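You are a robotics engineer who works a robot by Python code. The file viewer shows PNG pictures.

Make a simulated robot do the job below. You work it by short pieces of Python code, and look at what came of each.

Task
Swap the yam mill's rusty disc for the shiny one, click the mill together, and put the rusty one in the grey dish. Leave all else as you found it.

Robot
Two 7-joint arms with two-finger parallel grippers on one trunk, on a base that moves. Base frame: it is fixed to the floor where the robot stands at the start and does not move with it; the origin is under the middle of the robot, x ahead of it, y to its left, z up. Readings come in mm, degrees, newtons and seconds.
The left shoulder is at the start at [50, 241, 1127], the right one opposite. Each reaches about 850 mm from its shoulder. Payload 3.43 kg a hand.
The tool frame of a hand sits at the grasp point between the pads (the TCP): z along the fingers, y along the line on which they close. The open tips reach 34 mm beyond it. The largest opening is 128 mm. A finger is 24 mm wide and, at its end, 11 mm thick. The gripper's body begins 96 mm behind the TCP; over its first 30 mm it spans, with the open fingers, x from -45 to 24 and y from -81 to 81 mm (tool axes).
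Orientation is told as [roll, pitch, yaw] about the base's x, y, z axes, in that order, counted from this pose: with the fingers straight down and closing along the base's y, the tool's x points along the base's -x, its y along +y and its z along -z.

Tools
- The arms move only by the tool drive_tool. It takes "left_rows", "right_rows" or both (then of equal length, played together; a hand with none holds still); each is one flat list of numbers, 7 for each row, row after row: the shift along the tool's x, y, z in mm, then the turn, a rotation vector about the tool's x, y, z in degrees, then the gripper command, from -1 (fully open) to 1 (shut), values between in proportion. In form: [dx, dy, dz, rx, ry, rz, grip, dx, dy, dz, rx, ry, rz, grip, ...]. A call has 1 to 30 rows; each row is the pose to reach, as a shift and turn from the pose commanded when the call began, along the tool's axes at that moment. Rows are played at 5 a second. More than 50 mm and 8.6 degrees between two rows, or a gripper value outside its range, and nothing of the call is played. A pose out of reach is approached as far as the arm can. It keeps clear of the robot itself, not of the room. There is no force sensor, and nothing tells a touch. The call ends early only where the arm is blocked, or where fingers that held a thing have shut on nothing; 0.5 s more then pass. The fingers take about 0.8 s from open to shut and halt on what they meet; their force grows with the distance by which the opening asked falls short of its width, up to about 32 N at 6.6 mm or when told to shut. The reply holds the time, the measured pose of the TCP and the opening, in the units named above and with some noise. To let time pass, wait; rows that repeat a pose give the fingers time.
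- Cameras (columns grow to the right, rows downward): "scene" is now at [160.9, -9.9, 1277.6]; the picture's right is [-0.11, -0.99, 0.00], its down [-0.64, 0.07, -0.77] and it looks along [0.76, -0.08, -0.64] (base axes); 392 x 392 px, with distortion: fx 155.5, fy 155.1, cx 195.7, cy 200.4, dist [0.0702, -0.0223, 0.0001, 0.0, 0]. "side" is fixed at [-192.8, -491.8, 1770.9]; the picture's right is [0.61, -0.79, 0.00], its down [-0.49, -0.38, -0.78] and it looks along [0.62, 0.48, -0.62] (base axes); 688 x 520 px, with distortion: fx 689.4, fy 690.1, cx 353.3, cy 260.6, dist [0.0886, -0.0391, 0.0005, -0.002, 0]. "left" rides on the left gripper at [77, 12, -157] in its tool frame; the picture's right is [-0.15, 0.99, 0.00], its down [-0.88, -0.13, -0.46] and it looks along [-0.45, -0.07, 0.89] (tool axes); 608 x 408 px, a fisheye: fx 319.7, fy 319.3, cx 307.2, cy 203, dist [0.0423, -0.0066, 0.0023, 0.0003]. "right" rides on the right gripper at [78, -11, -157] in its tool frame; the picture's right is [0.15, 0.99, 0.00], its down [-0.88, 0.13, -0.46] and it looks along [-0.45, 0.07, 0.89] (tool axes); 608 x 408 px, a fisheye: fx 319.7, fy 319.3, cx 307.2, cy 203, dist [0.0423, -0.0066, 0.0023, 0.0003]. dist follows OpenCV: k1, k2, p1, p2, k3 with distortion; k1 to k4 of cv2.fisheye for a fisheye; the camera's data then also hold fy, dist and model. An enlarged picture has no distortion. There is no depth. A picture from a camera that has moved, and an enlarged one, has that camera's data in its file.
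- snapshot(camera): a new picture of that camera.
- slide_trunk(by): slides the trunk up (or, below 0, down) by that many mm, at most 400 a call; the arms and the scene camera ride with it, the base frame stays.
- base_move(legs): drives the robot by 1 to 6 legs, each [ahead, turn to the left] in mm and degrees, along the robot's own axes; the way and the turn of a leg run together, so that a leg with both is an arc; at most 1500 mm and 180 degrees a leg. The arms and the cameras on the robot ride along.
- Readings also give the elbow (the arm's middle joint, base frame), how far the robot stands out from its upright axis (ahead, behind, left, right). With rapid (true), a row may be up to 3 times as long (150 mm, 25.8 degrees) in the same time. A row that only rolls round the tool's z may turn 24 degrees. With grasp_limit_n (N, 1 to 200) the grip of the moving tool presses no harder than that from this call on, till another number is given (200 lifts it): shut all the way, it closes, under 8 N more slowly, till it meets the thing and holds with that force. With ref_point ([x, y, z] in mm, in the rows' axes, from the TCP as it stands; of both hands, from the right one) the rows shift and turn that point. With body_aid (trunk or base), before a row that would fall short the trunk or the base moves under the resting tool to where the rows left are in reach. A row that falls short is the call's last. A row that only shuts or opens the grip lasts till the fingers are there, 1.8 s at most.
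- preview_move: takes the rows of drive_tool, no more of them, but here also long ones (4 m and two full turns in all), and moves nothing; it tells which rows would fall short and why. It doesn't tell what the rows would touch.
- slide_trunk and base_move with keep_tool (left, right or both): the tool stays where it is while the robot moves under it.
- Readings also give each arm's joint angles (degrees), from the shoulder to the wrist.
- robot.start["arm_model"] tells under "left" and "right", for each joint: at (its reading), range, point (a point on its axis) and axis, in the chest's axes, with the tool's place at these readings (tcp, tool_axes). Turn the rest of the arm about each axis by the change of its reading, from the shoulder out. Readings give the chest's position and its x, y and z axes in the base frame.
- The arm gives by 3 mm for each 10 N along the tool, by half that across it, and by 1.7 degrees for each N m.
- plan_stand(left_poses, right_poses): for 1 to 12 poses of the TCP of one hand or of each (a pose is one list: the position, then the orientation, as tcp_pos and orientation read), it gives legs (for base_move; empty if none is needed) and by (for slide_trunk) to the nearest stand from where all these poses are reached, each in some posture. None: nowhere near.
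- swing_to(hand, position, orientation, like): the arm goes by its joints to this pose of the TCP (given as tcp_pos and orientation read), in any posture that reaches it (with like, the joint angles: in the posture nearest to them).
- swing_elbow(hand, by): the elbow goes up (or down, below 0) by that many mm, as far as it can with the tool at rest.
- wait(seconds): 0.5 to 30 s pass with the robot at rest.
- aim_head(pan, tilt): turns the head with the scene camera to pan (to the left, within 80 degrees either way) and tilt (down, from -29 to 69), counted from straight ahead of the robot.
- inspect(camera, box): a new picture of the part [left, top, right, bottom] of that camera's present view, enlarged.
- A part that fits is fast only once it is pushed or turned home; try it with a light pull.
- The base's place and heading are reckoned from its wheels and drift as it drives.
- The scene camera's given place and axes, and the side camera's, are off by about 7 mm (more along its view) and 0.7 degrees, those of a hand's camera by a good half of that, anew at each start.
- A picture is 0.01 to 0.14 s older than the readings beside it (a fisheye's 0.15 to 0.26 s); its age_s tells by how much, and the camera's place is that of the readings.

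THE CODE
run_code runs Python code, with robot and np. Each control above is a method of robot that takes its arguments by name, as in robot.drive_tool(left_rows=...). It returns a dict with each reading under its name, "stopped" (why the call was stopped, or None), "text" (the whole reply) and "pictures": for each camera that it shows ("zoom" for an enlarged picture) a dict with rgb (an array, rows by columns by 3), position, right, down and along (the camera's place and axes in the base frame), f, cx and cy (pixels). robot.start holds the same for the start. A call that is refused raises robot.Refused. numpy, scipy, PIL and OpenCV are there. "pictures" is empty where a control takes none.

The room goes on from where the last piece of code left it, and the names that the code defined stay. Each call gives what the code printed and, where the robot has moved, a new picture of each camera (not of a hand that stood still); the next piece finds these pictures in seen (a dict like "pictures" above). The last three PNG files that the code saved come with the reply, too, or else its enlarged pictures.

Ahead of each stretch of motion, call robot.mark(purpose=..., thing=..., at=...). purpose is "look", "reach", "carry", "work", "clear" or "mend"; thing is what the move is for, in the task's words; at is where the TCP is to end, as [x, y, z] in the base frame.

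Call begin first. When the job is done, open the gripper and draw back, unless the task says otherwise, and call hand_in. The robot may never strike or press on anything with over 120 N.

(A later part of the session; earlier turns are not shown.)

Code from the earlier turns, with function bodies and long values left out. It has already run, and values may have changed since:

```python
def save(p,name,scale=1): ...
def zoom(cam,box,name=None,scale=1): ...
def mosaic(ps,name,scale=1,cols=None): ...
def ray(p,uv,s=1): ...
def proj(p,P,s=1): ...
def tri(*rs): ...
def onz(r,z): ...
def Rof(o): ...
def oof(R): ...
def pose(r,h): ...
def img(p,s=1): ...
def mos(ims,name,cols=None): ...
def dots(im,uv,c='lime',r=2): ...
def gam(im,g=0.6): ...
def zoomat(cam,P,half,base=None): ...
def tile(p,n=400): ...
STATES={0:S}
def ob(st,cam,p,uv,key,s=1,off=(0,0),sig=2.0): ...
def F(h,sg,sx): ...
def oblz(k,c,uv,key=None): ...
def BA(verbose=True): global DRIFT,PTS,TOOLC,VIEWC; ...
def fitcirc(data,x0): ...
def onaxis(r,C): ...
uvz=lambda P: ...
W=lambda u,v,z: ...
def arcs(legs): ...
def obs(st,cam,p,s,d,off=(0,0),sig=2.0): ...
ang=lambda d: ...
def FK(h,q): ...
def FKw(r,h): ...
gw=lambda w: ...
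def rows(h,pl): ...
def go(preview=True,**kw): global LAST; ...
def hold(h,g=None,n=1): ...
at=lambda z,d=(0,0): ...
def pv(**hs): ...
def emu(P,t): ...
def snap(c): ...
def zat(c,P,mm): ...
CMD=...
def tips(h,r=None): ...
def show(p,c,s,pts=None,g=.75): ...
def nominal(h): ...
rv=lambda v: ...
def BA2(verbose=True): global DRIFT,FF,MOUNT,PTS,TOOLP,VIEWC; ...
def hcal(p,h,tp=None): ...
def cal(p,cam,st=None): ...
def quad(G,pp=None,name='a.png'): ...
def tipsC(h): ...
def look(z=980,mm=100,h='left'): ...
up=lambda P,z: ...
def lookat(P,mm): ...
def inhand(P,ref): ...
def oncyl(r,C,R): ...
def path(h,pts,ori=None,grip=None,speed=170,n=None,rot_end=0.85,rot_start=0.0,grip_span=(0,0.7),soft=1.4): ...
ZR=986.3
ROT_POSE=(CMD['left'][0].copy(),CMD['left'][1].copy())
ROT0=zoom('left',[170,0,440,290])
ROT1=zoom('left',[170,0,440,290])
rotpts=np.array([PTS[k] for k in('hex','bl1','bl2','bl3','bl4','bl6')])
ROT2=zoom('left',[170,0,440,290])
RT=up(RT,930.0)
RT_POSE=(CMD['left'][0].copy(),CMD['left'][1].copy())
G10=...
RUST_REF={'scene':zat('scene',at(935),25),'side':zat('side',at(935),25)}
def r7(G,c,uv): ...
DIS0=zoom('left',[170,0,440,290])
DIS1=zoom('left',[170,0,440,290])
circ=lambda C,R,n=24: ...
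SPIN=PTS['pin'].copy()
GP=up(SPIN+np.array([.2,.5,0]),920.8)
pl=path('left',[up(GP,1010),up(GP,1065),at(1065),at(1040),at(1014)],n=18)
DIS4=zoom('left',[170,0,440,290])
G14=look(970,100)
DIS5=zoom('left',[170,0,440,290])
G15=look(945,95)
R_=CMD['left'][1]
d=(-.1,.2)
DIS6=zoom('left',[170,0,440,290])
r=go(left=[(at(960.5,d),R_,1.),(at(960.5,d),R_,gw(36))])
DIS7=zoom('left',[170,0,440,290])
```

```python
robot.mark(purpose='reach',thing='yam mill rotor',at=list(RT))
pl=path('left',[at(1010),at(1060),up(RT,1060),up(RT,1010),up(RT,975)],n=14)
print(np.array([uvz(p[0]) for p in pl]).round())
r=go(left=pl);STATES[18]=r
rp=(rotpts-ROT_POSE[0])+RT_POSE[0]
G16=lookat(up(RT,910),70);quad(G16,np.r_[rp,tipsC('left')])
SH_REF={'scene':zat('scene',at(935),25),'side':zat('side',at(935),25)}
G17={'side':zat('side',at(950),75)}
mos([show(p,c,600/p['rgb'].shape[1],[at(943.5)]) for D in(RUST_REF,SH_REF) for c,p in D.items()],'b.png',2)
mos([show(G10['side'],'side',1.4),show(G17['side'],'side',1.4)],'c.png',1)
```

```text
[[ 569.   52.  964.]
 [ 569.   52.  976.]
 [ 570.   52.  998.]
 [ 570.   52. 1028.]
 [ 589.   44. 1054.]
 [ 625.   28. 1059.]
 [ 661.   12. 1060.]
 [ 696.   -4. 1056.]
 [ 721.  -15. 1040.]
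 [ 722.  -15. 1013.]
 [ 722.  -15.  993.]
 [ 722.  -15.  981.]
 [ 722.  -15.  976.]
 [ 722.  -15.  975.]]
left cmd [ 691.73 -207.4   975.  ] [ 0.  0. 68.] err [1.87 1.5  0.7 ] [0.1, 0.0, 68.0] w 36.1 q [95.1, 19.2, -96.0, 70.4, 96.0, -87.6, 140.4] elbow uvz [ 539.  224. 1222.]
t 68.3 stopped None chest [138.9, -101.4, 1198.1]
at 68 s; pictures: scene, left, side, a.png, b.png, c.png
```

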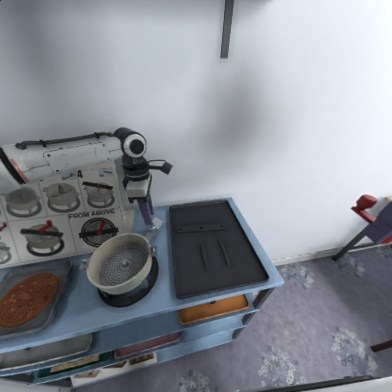

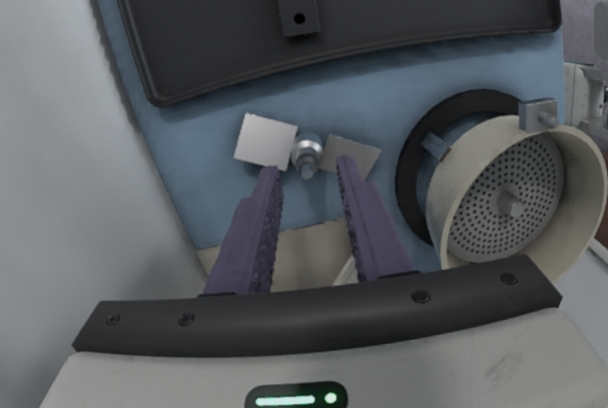

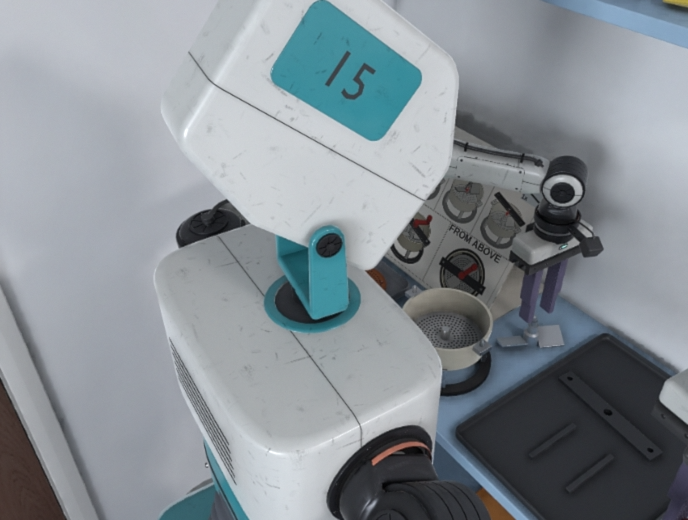

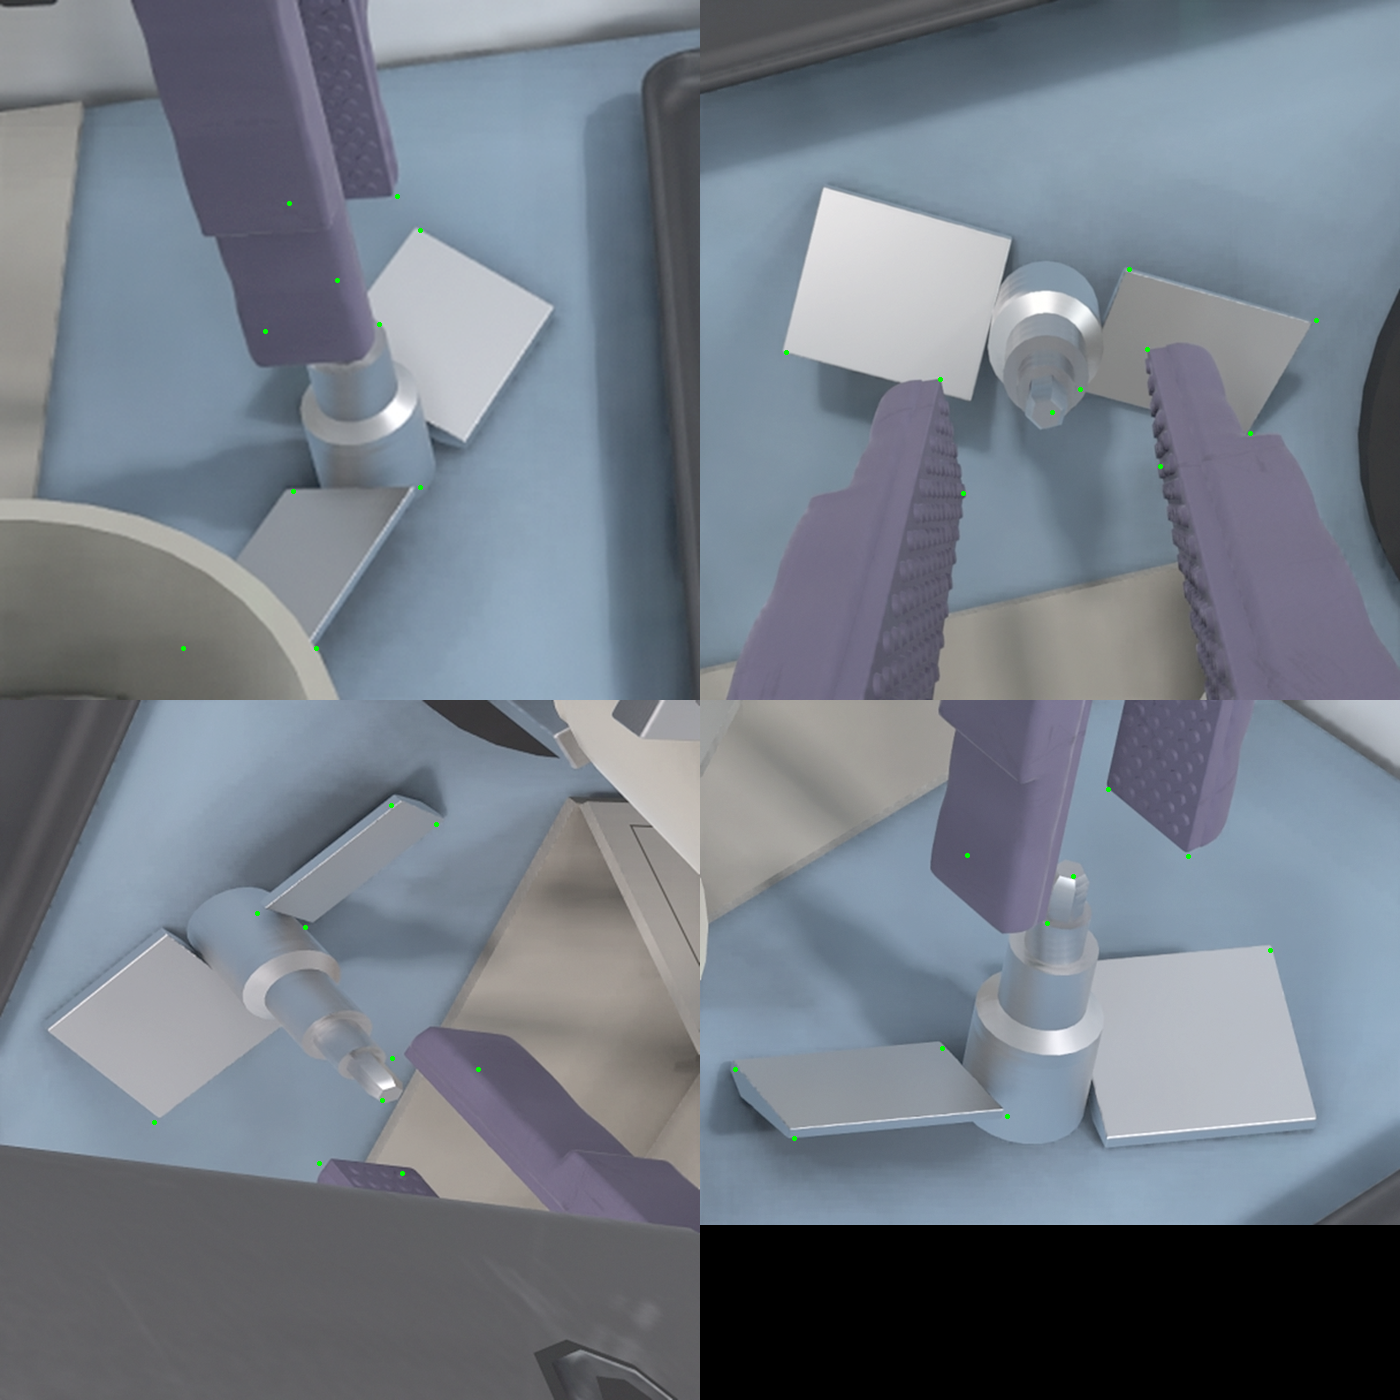

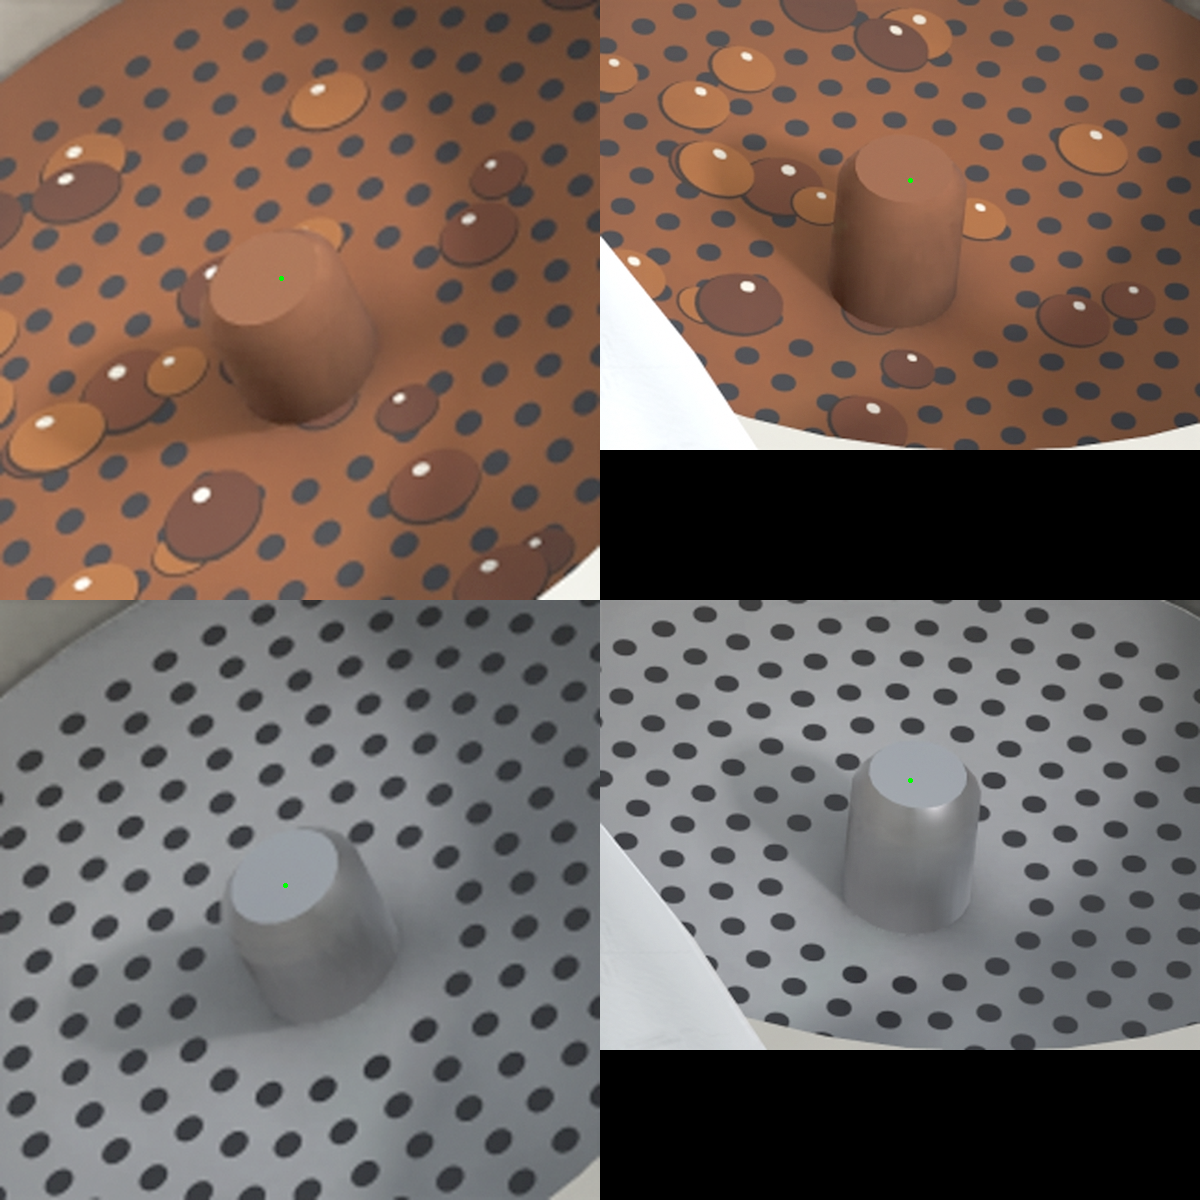

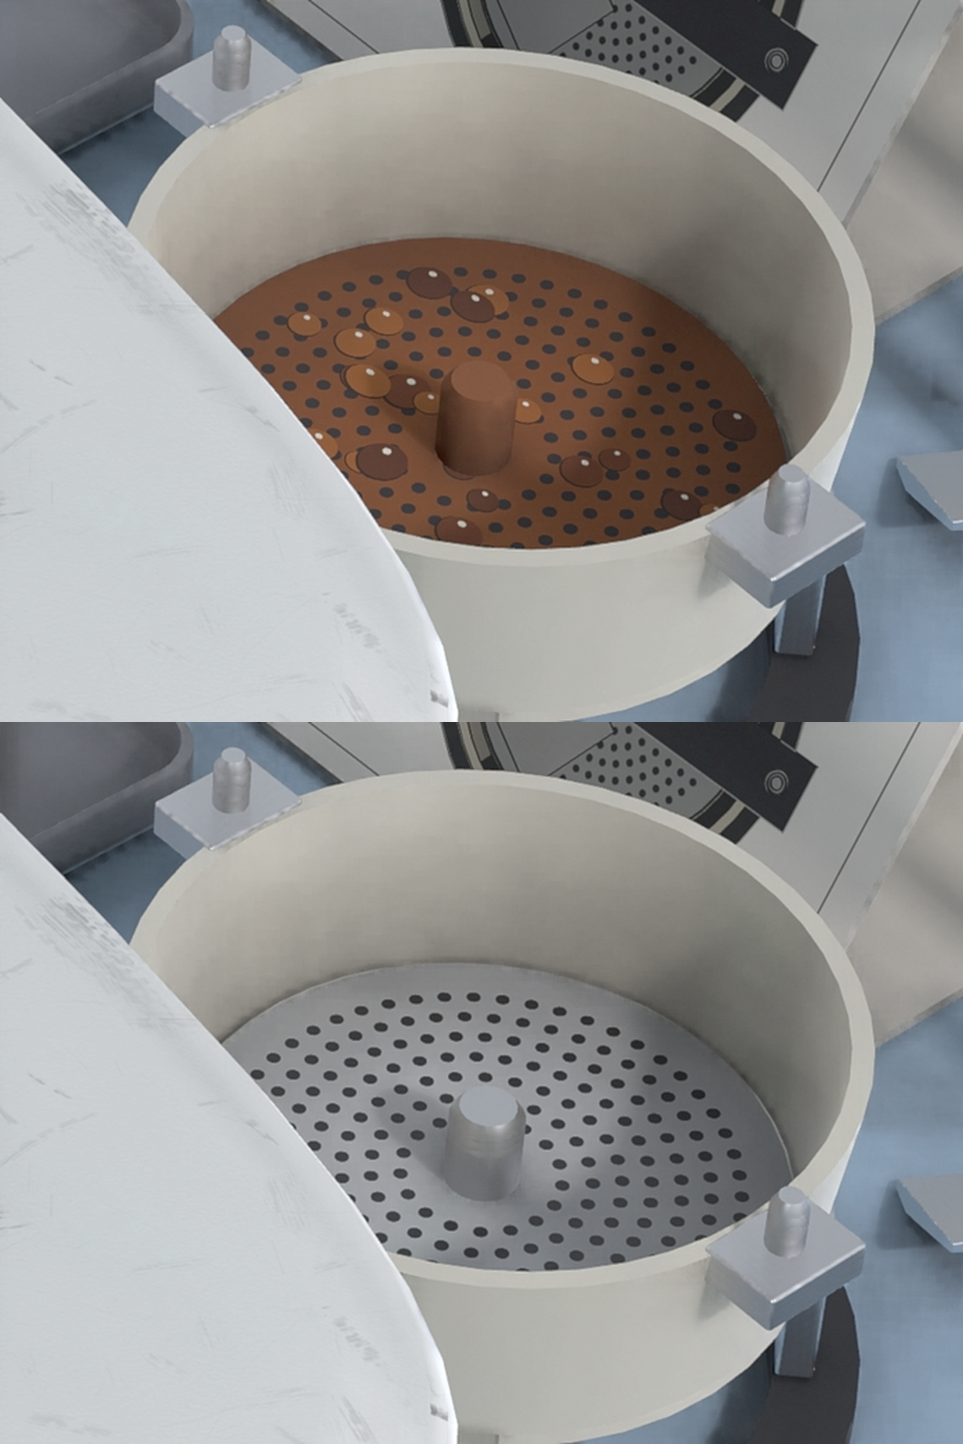

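```python
def pin_of(D,a,b): return tri(ray(cal(D['scene'],'scene'),a,600/392),ray(cal(D['side'],'side'),b,600/688)),onz(ray(cal(D['scene'],'scene'),a,600/392),943.7),onz(ray(cal(D['side'],'side'),b,600/688),943.7)
print(pin_of(RUST_REF,(263,276),(304,168)));print(pin_of(SH_REF,(284,277),(318,175)))
R_=CMD['left'][1]
GP=up(RT-1.0*R_[:,1],931.0)
pl=path('left',[GP],grip=gw(30),n=5);pl+=[(pl[-1][0],pl[-1][1],1.0)]
r=go(left=pl);assert 15<r['left_width']<20
robot.mark(purpose='carry',thing='yam mill rotor',at=list(at(ZR)))
RC2=np.array([-0.3,-0.3])
pl=path('left',[up(GP,1020),up(GP,1090),at(1090,RC2),at(1055,RC2),at(1013,RC2)],n=17)
print(np.array([uvz(p[0]) for p in pl]).round())
r=go(left=pl);STATES[19]=r
ROT4=zoom('left',[170,0,440,290])
mos([gam(img(ROT1,1.2)),gam(img(ROT4,1.2))],'b.png')
G18={'scene':zat('scene',at(950),35),'left':zat('left',at(965),100),'right':zat('right',at(950),35),'side':zat('side',at(950),30)}
quad(G18,np.r_[[PTS['pinL'],PTS['pinR']],inhand(rotpts,ROT_POSE),circ(at(950.7,(.6,-.2)),13.2,12),circ(at(924,(.6,-.2)),8,12)])
```

```text
((array([ 564.42, -100.04,  943.17]), [0.012347360996827511, 0.0123473609967772]), array([ 564.03, -100.12,  943.7 ]), array([ 563.94, -100.29,  943.7 ]))
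((array([ 564.3 , -102.04,  943.17]), [0.0848359556897464, 0.08483595568972173]), array([ 563.84, -102.09,  943.7 ]), array([ 563.91, -102.32,  943.7 ]))
left cmd [ 692.66 -207.78  931.  ] [ 0.  0. 68.] err [ 1.24  1.68 -1.5 ] [0.0, -0.1, 68.0] w 25.1 q [91.4, 18.8, -98.7, 69.8, 94.1, -82.8, 140.3] elbow uvz [ 545.  225. 1205.]
t 70.1 stopped None chest [138.8, -101.4, 1198.4]
Traceback (most recent call last):
  File "code44", line 7, in <module>
    r=go(left=pl);assert 15<r['left_width']<20
                         ^^^^^^^^^^^^^^^^^^^^^
AssertionError
at 70 s; pictures: scene, left, side
```

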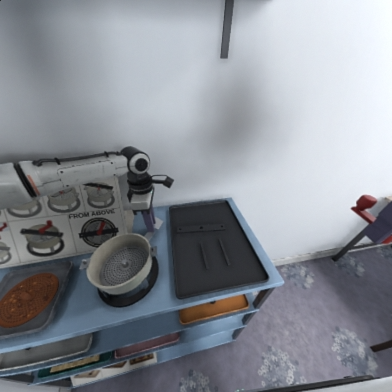

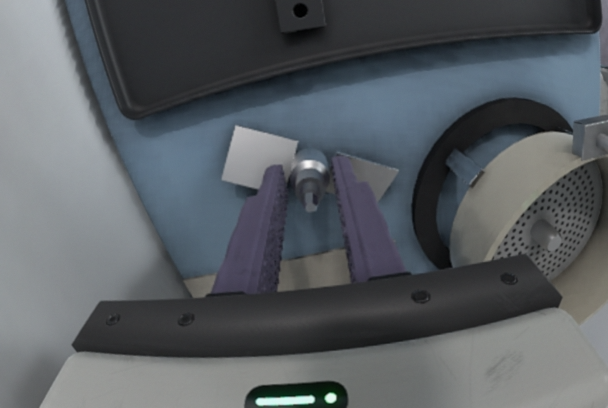

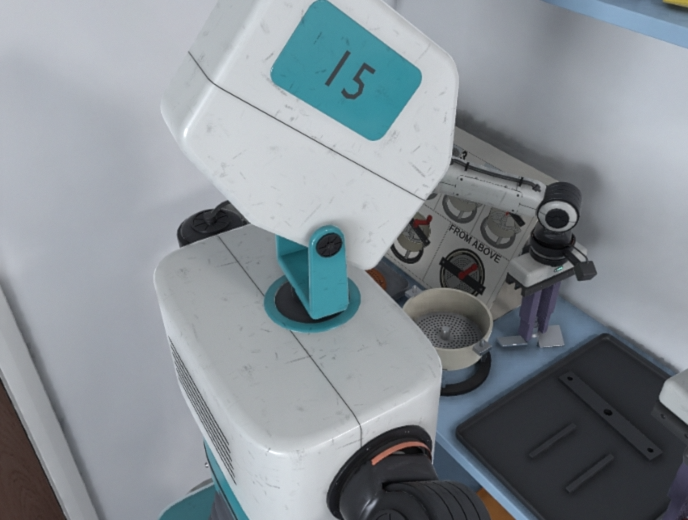

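```python
import time;time.sleep(.6)
ROT4=zoom('left',[170,0,440,290])
mos([gam(img(ROT2,1.2)),gam(img(ROT4,1.2))],'b.png')
G=lookat(up(RT,900),40);quad(G)
```

```text
at 70 s; pictures: b.png, a.png
```

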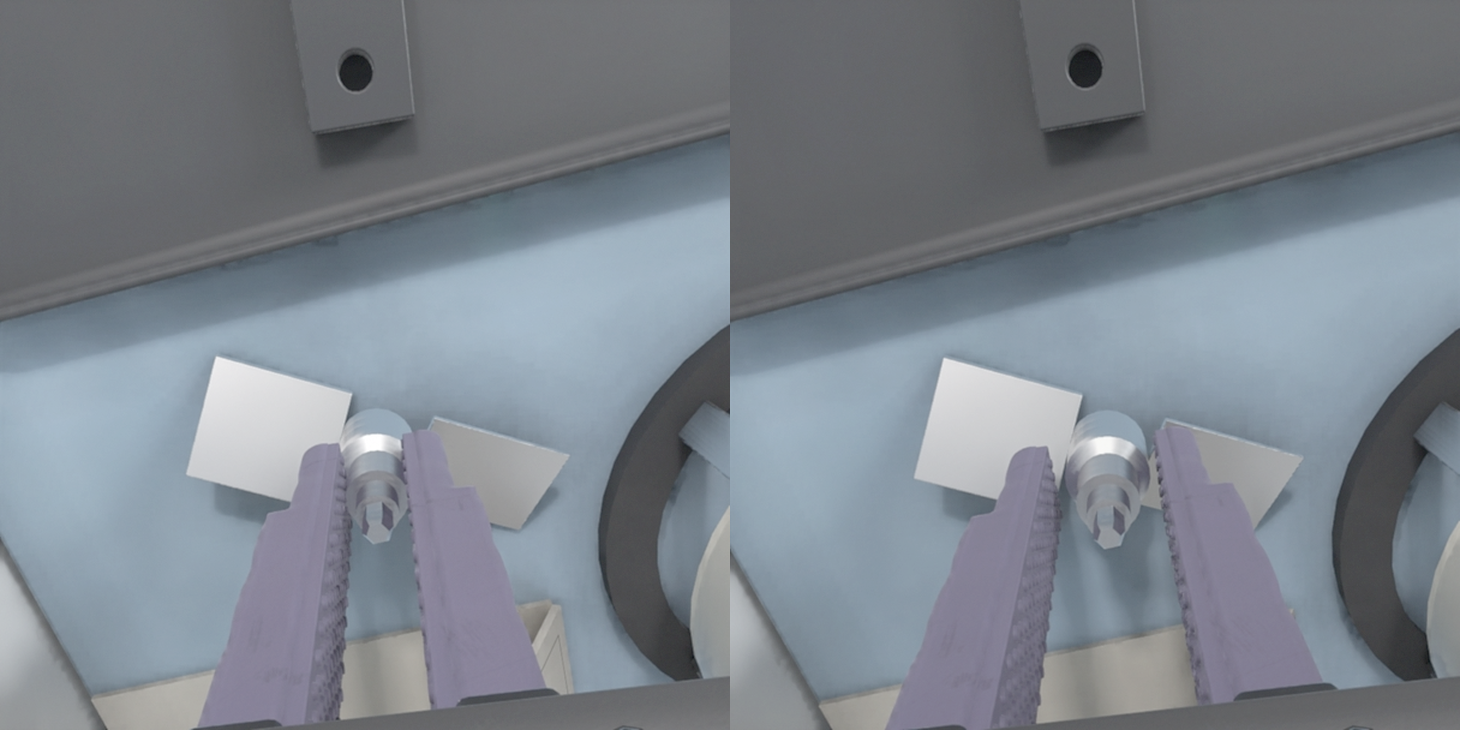

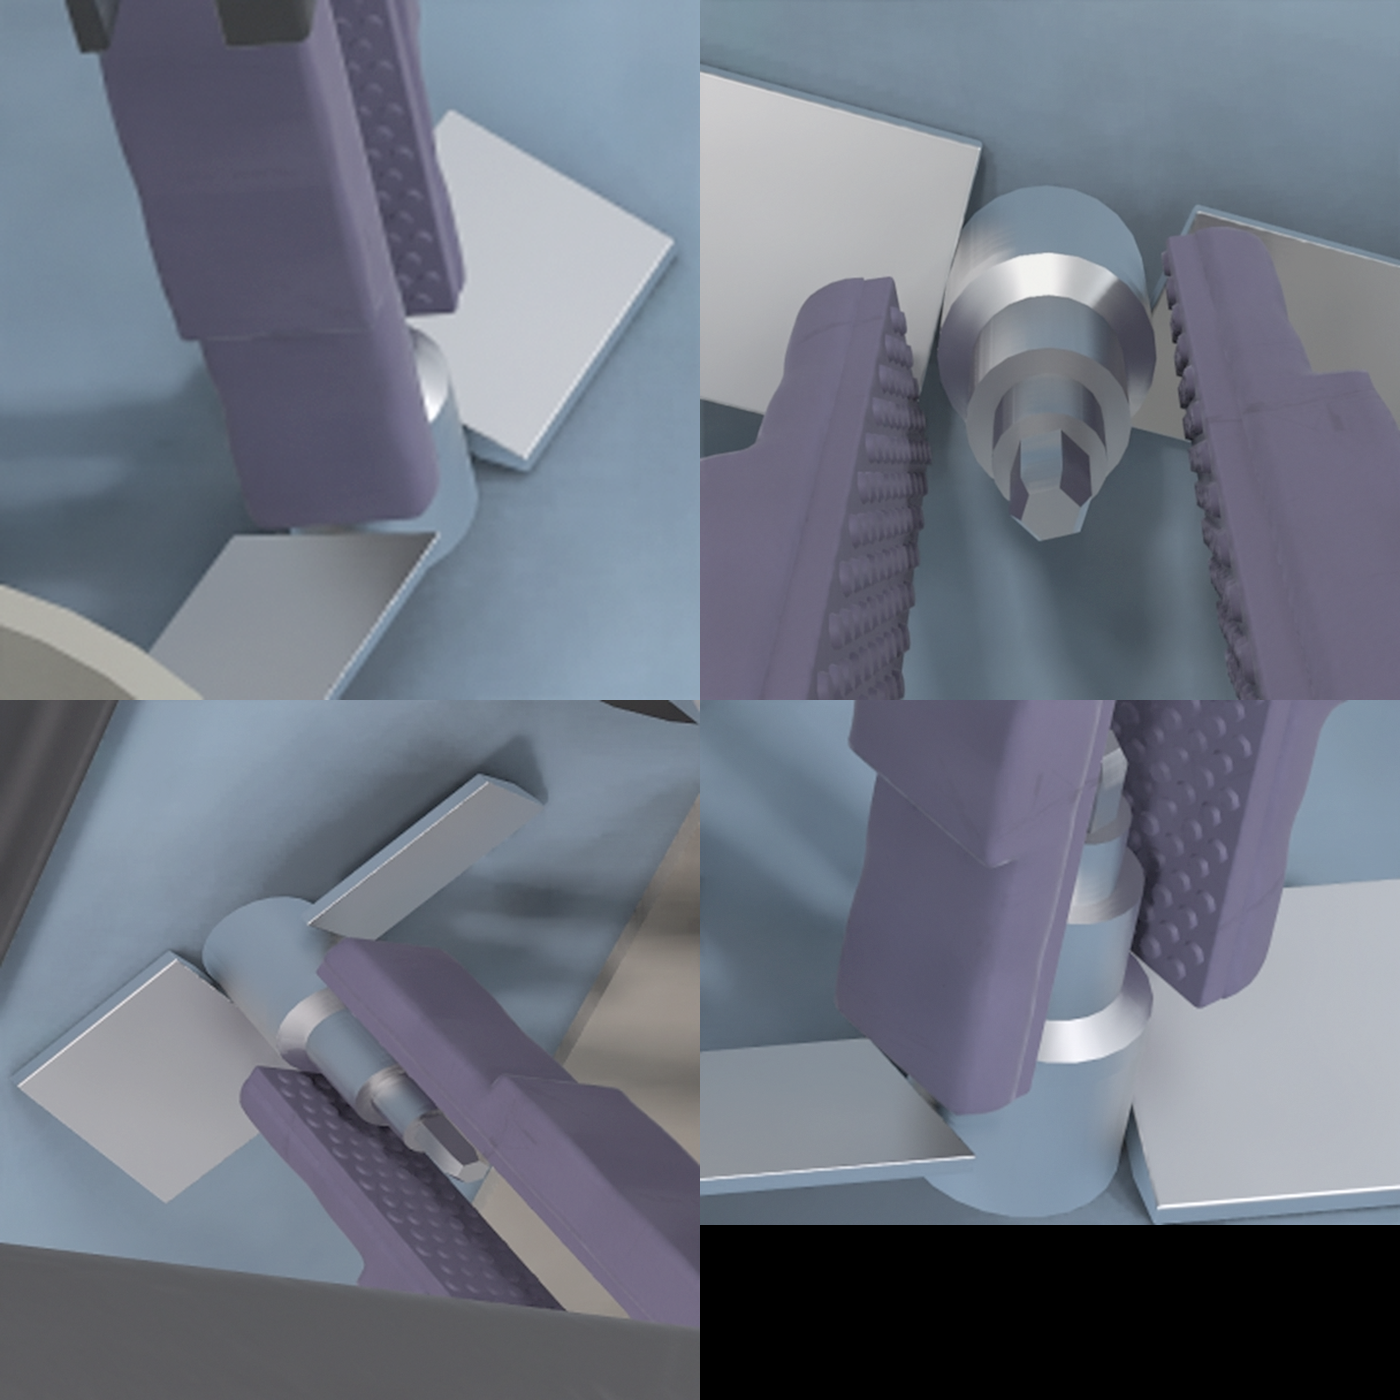

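```python
r=go(left=hold('left',1.0,2))
ROT4=zoom('left',[170,0,440,290])
mos([gam(img(ROT2,1.2)),gam(img(ROT4,1.2))],'b.png')
```

```text
left cmd [ 692.66 -207.78  931.  ] [ 0.  0. 68.] err [ 1.24  1.68 -1.5 ] [0.0, -0.1, 68.0] w 25.2 q [91.4, 18.8, -98.7, 69.8, 94.1, -82.8, 140.3] elbow uvz [ 545.  225. 1205.]
t 70.6 stopped None chest [138.8, -101.4, 1198.4]
at 71 s; pictures: scene, side, b.png
```

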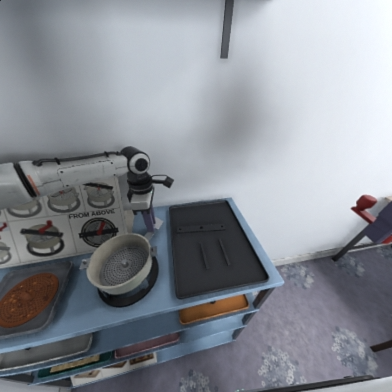

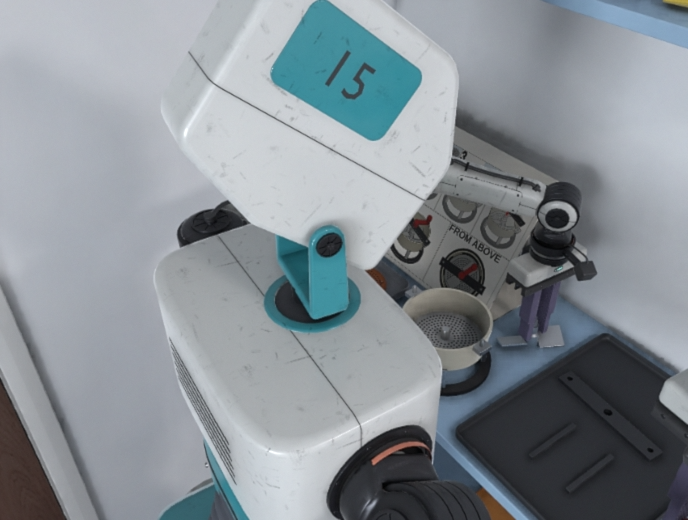

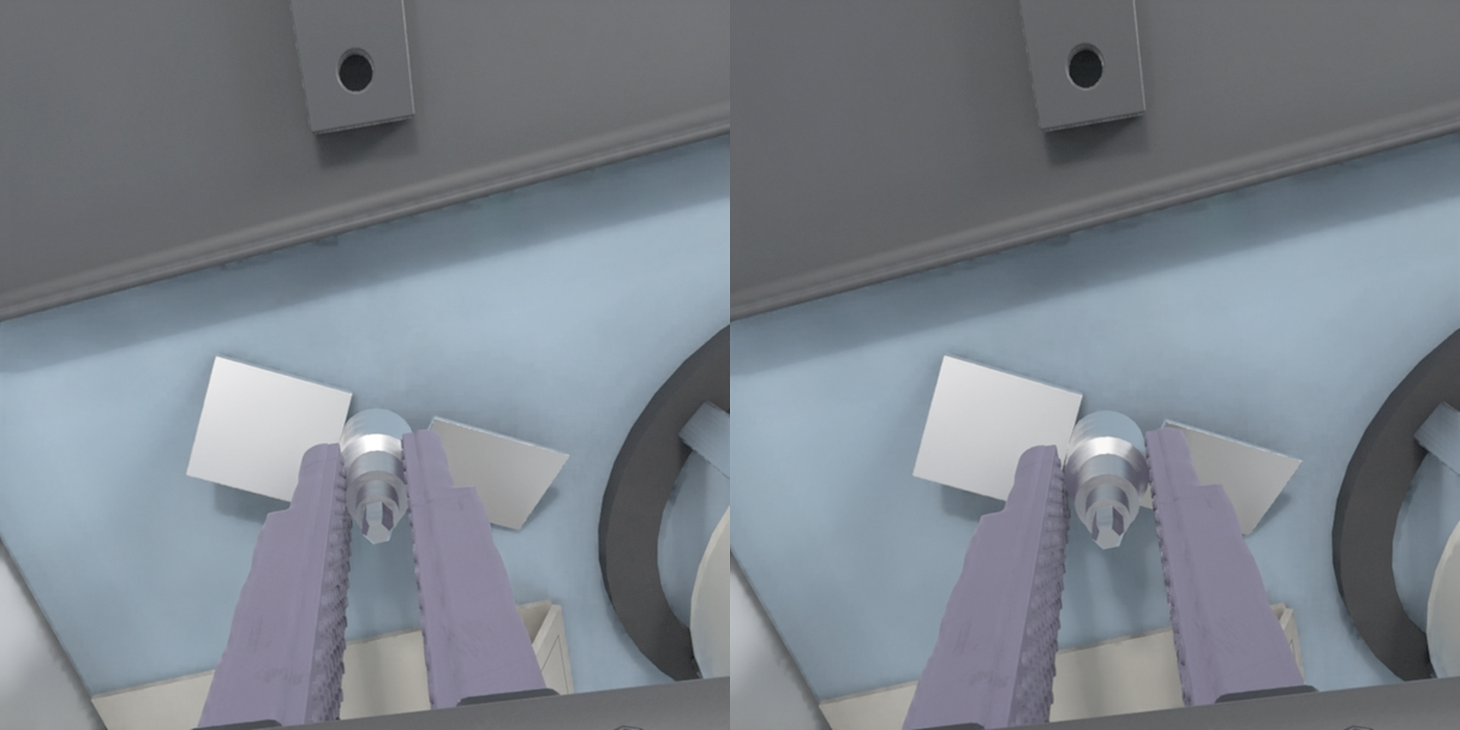

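```python
GP2=GP+np.array([0,0,3.5])+0.4*R_[:,1]
robot.mark(purpose='mend',thing='yam mill rotor',at=list(GP2))
r=go(left=[(GP,R_,gw(33)),((GP+GP2*2)/3,R_,gw(33)),(GP2,R_,gw(33)),(GP2,R_,1.)])
ROT5=zoom('left',[170,0,440,290])
mos([gam(img(ROT2,1.2)),gam(img(ROT5,1.2))],'b.png')
```

```text
left cmd [ 692.29 -207.63  934.5 ] [ 0.  0. 68.] err [ 1.21  0.33 -1.5 ] [-0.1, -0.1, 68.0] w 17.5 q [91.8, 18.9, -98.4, 70.0, 94.3, -83.3, 140.3] elbow uvz [ 540.  226. 1204.]
t 72.2 stopped None chest [138.8, -101.4, 1198.4]
at 72 s; pictures: scene, left, side, b.png
```

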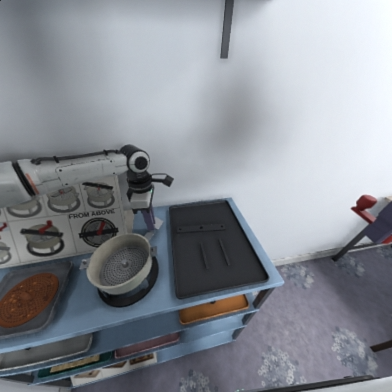

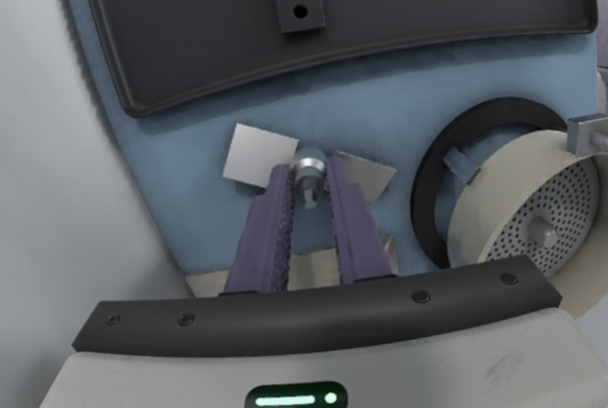

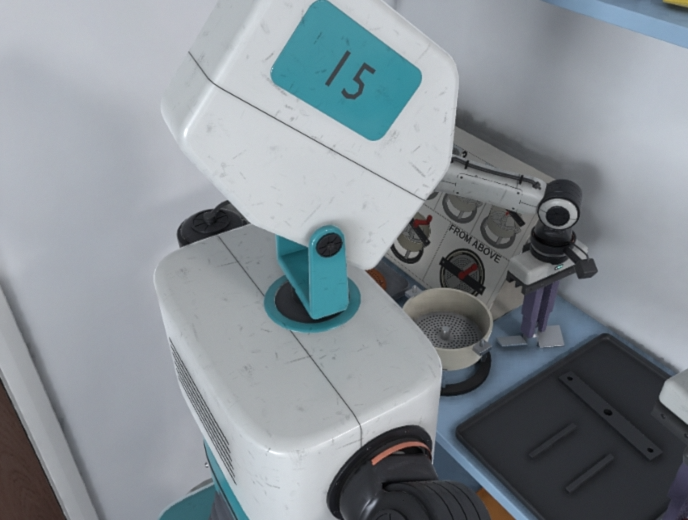

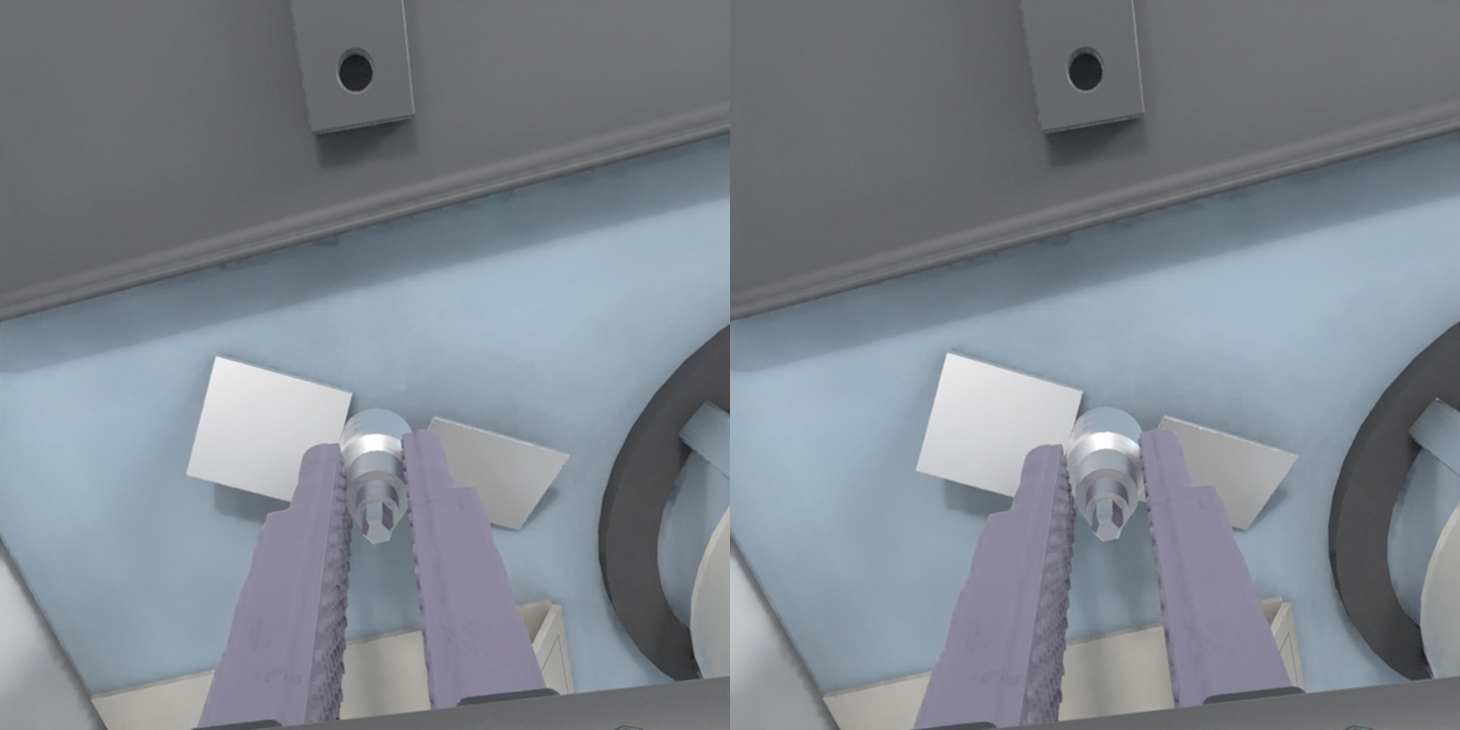

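```python
robot.mark(purpose='carry',thing='yam mill rotor',at=list(at(ZR+1)))
RC2=np.array([0.3,-0.5])
pl=path('left',[up(GP2,1020),up(GP2,1090),at(1090,RC2),at(1055,RC2),at(1013,RC2)],[0,0,68.7],n=17)
print(np.array([uvz(p[0]) for p in pl]).round())
r=go(left=pl);STATES[19]=r
ROT6=zoom('left',[170,0,440,290])
mos([gam(img(ROT1,1.2)),gam(img(ROT6,1.2))],'b.png')
G18={'scene':zat('scene',at(950),35),'left':zat('left',at(965),100),'right':zat('right',at(950),35),'side':zat('side',at(950),30)}
quad(G18,np.r_[[PTS['pinL'],PTS['pinR']],inhand(rotpts,ROT_POSE),circ(at(949.7,(1.2,-.2)),13.2,12),circ(at(924,(1.2,-.2)),8,12)])
```

```text
[[ 723.  -15.  937.]
 [ 723.  -15.  946.]
 [ 723.  -15.  963.]
 [ 723.  -15.  987.]
 [ 723.  -15. 1017.]
 [ 723.  -15. 1052.]
 [ 705.   -7. 1081.]
 [ 671.    8. 1089.]
 [ 636.   23. 1090.]
 [ 605.   37. 1088.]
 [ 577.   49. 1082.]
 [ 570.   52. 1060.]
 [ 570.   52. 1040.]
 [ 570.   52. 1026.]
 [ 570.   52. 1017.]
 [ 570.   52. 1014.]
 [ 570.   52. 1013.]]
left cmd [ 563.1 -102.5 1013. ] [ 0.   0.  68.7] err [0.3 1.3 0.9] [-0.1, 0.0, 68.5] w 17.5 q [102.6, 42.3, -94.7, 115.6, 100.0, -89.5, 163.0] elbow uvz [ 492.  343. 1246.]
t 75.8 stopped None chest [138.9, -101.4, 1198.0]
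at 76 s; pictures: scene, left, side, b.png, a.png
```

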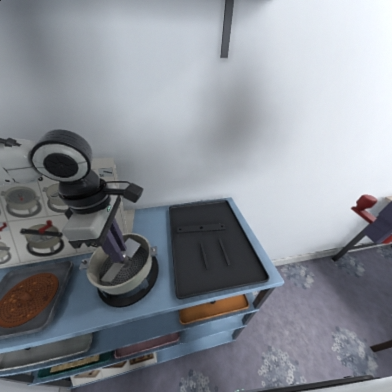

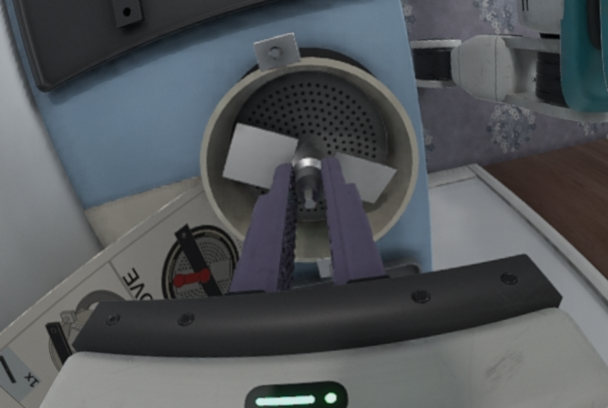

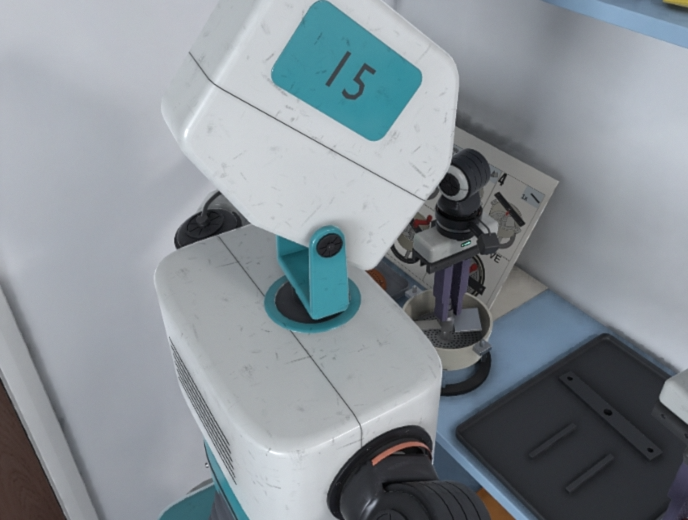

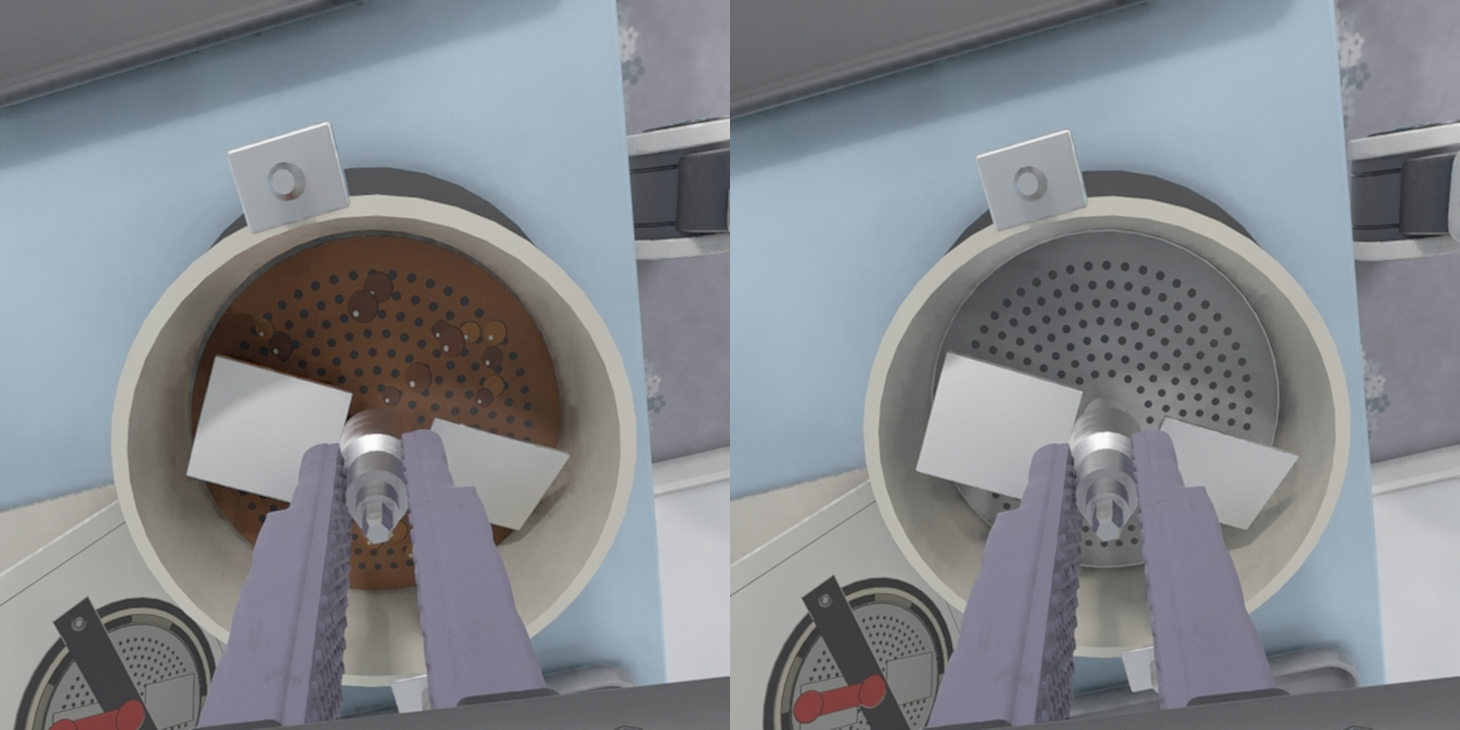

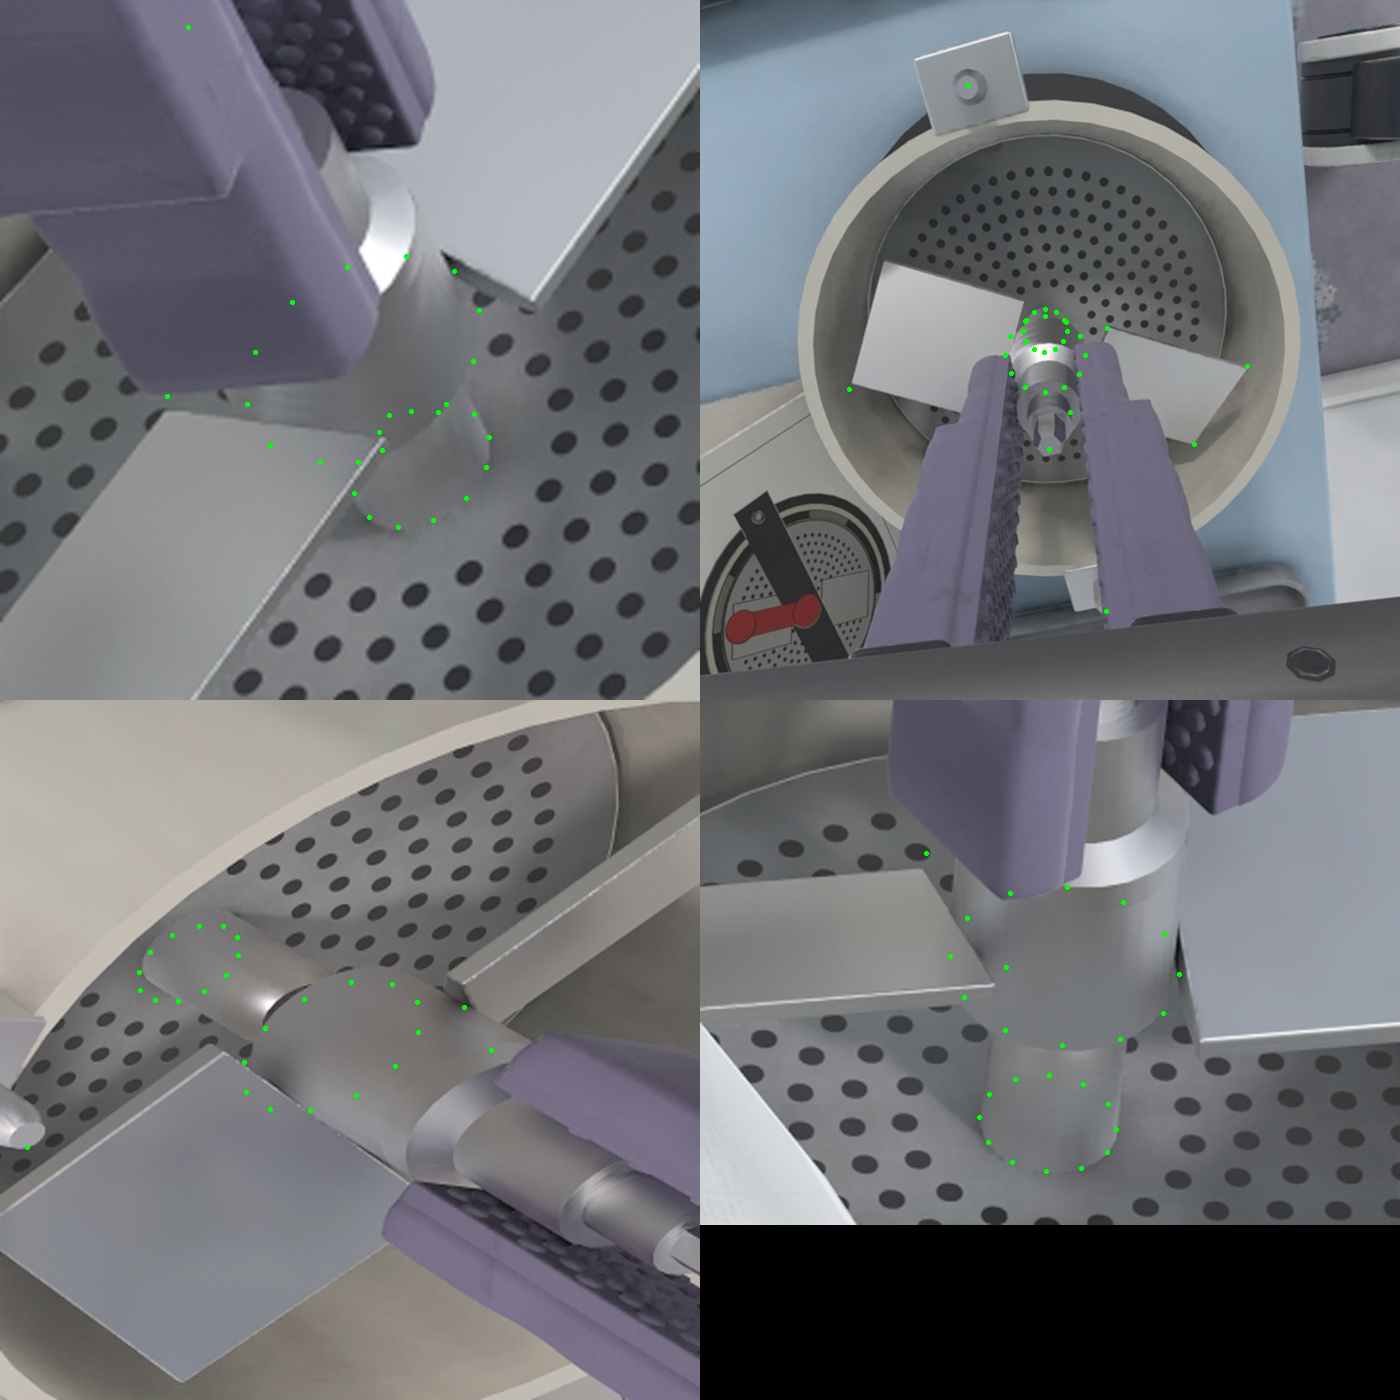

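```python
robot.mark(purpose='work',thing='yam mill rotor',at=list(at(ZR)))
RC3=np.array([-0.3,-0.5])
r=go(left=path('left',[at(1000,RC2),at(984.5,RC3)],n=9));STATES[20]=r
ROT7=zoom('left',[170,0,440,290])
mos([gam(img(ROT0,1.2)),gam(img(ROT7,1.2))],'b.png')
pp=np.array([PTS[k] for k in('pinL','pinR','hex','bl1','bl2','bl3','bl4','bl6')])
G19=look(960);quad(G19,pp)
```

```text
left cmd [ 562.5 -102.5  984.5] [ 0.   0.  68.7] err [1.4 0.4 4.8] [-0.1, 0.0, 68.5] w 17.5 q [99.8, 42.4, -96.2, 116.1, 96.8, -87.4, 163.3] elbow uvz [ 497.  343. 1239.]
t 77.7 stopped None chest [140.0, -99.9, 1198.3]
at 78 s; pictures: scene, left, side, b.png, a.png
```

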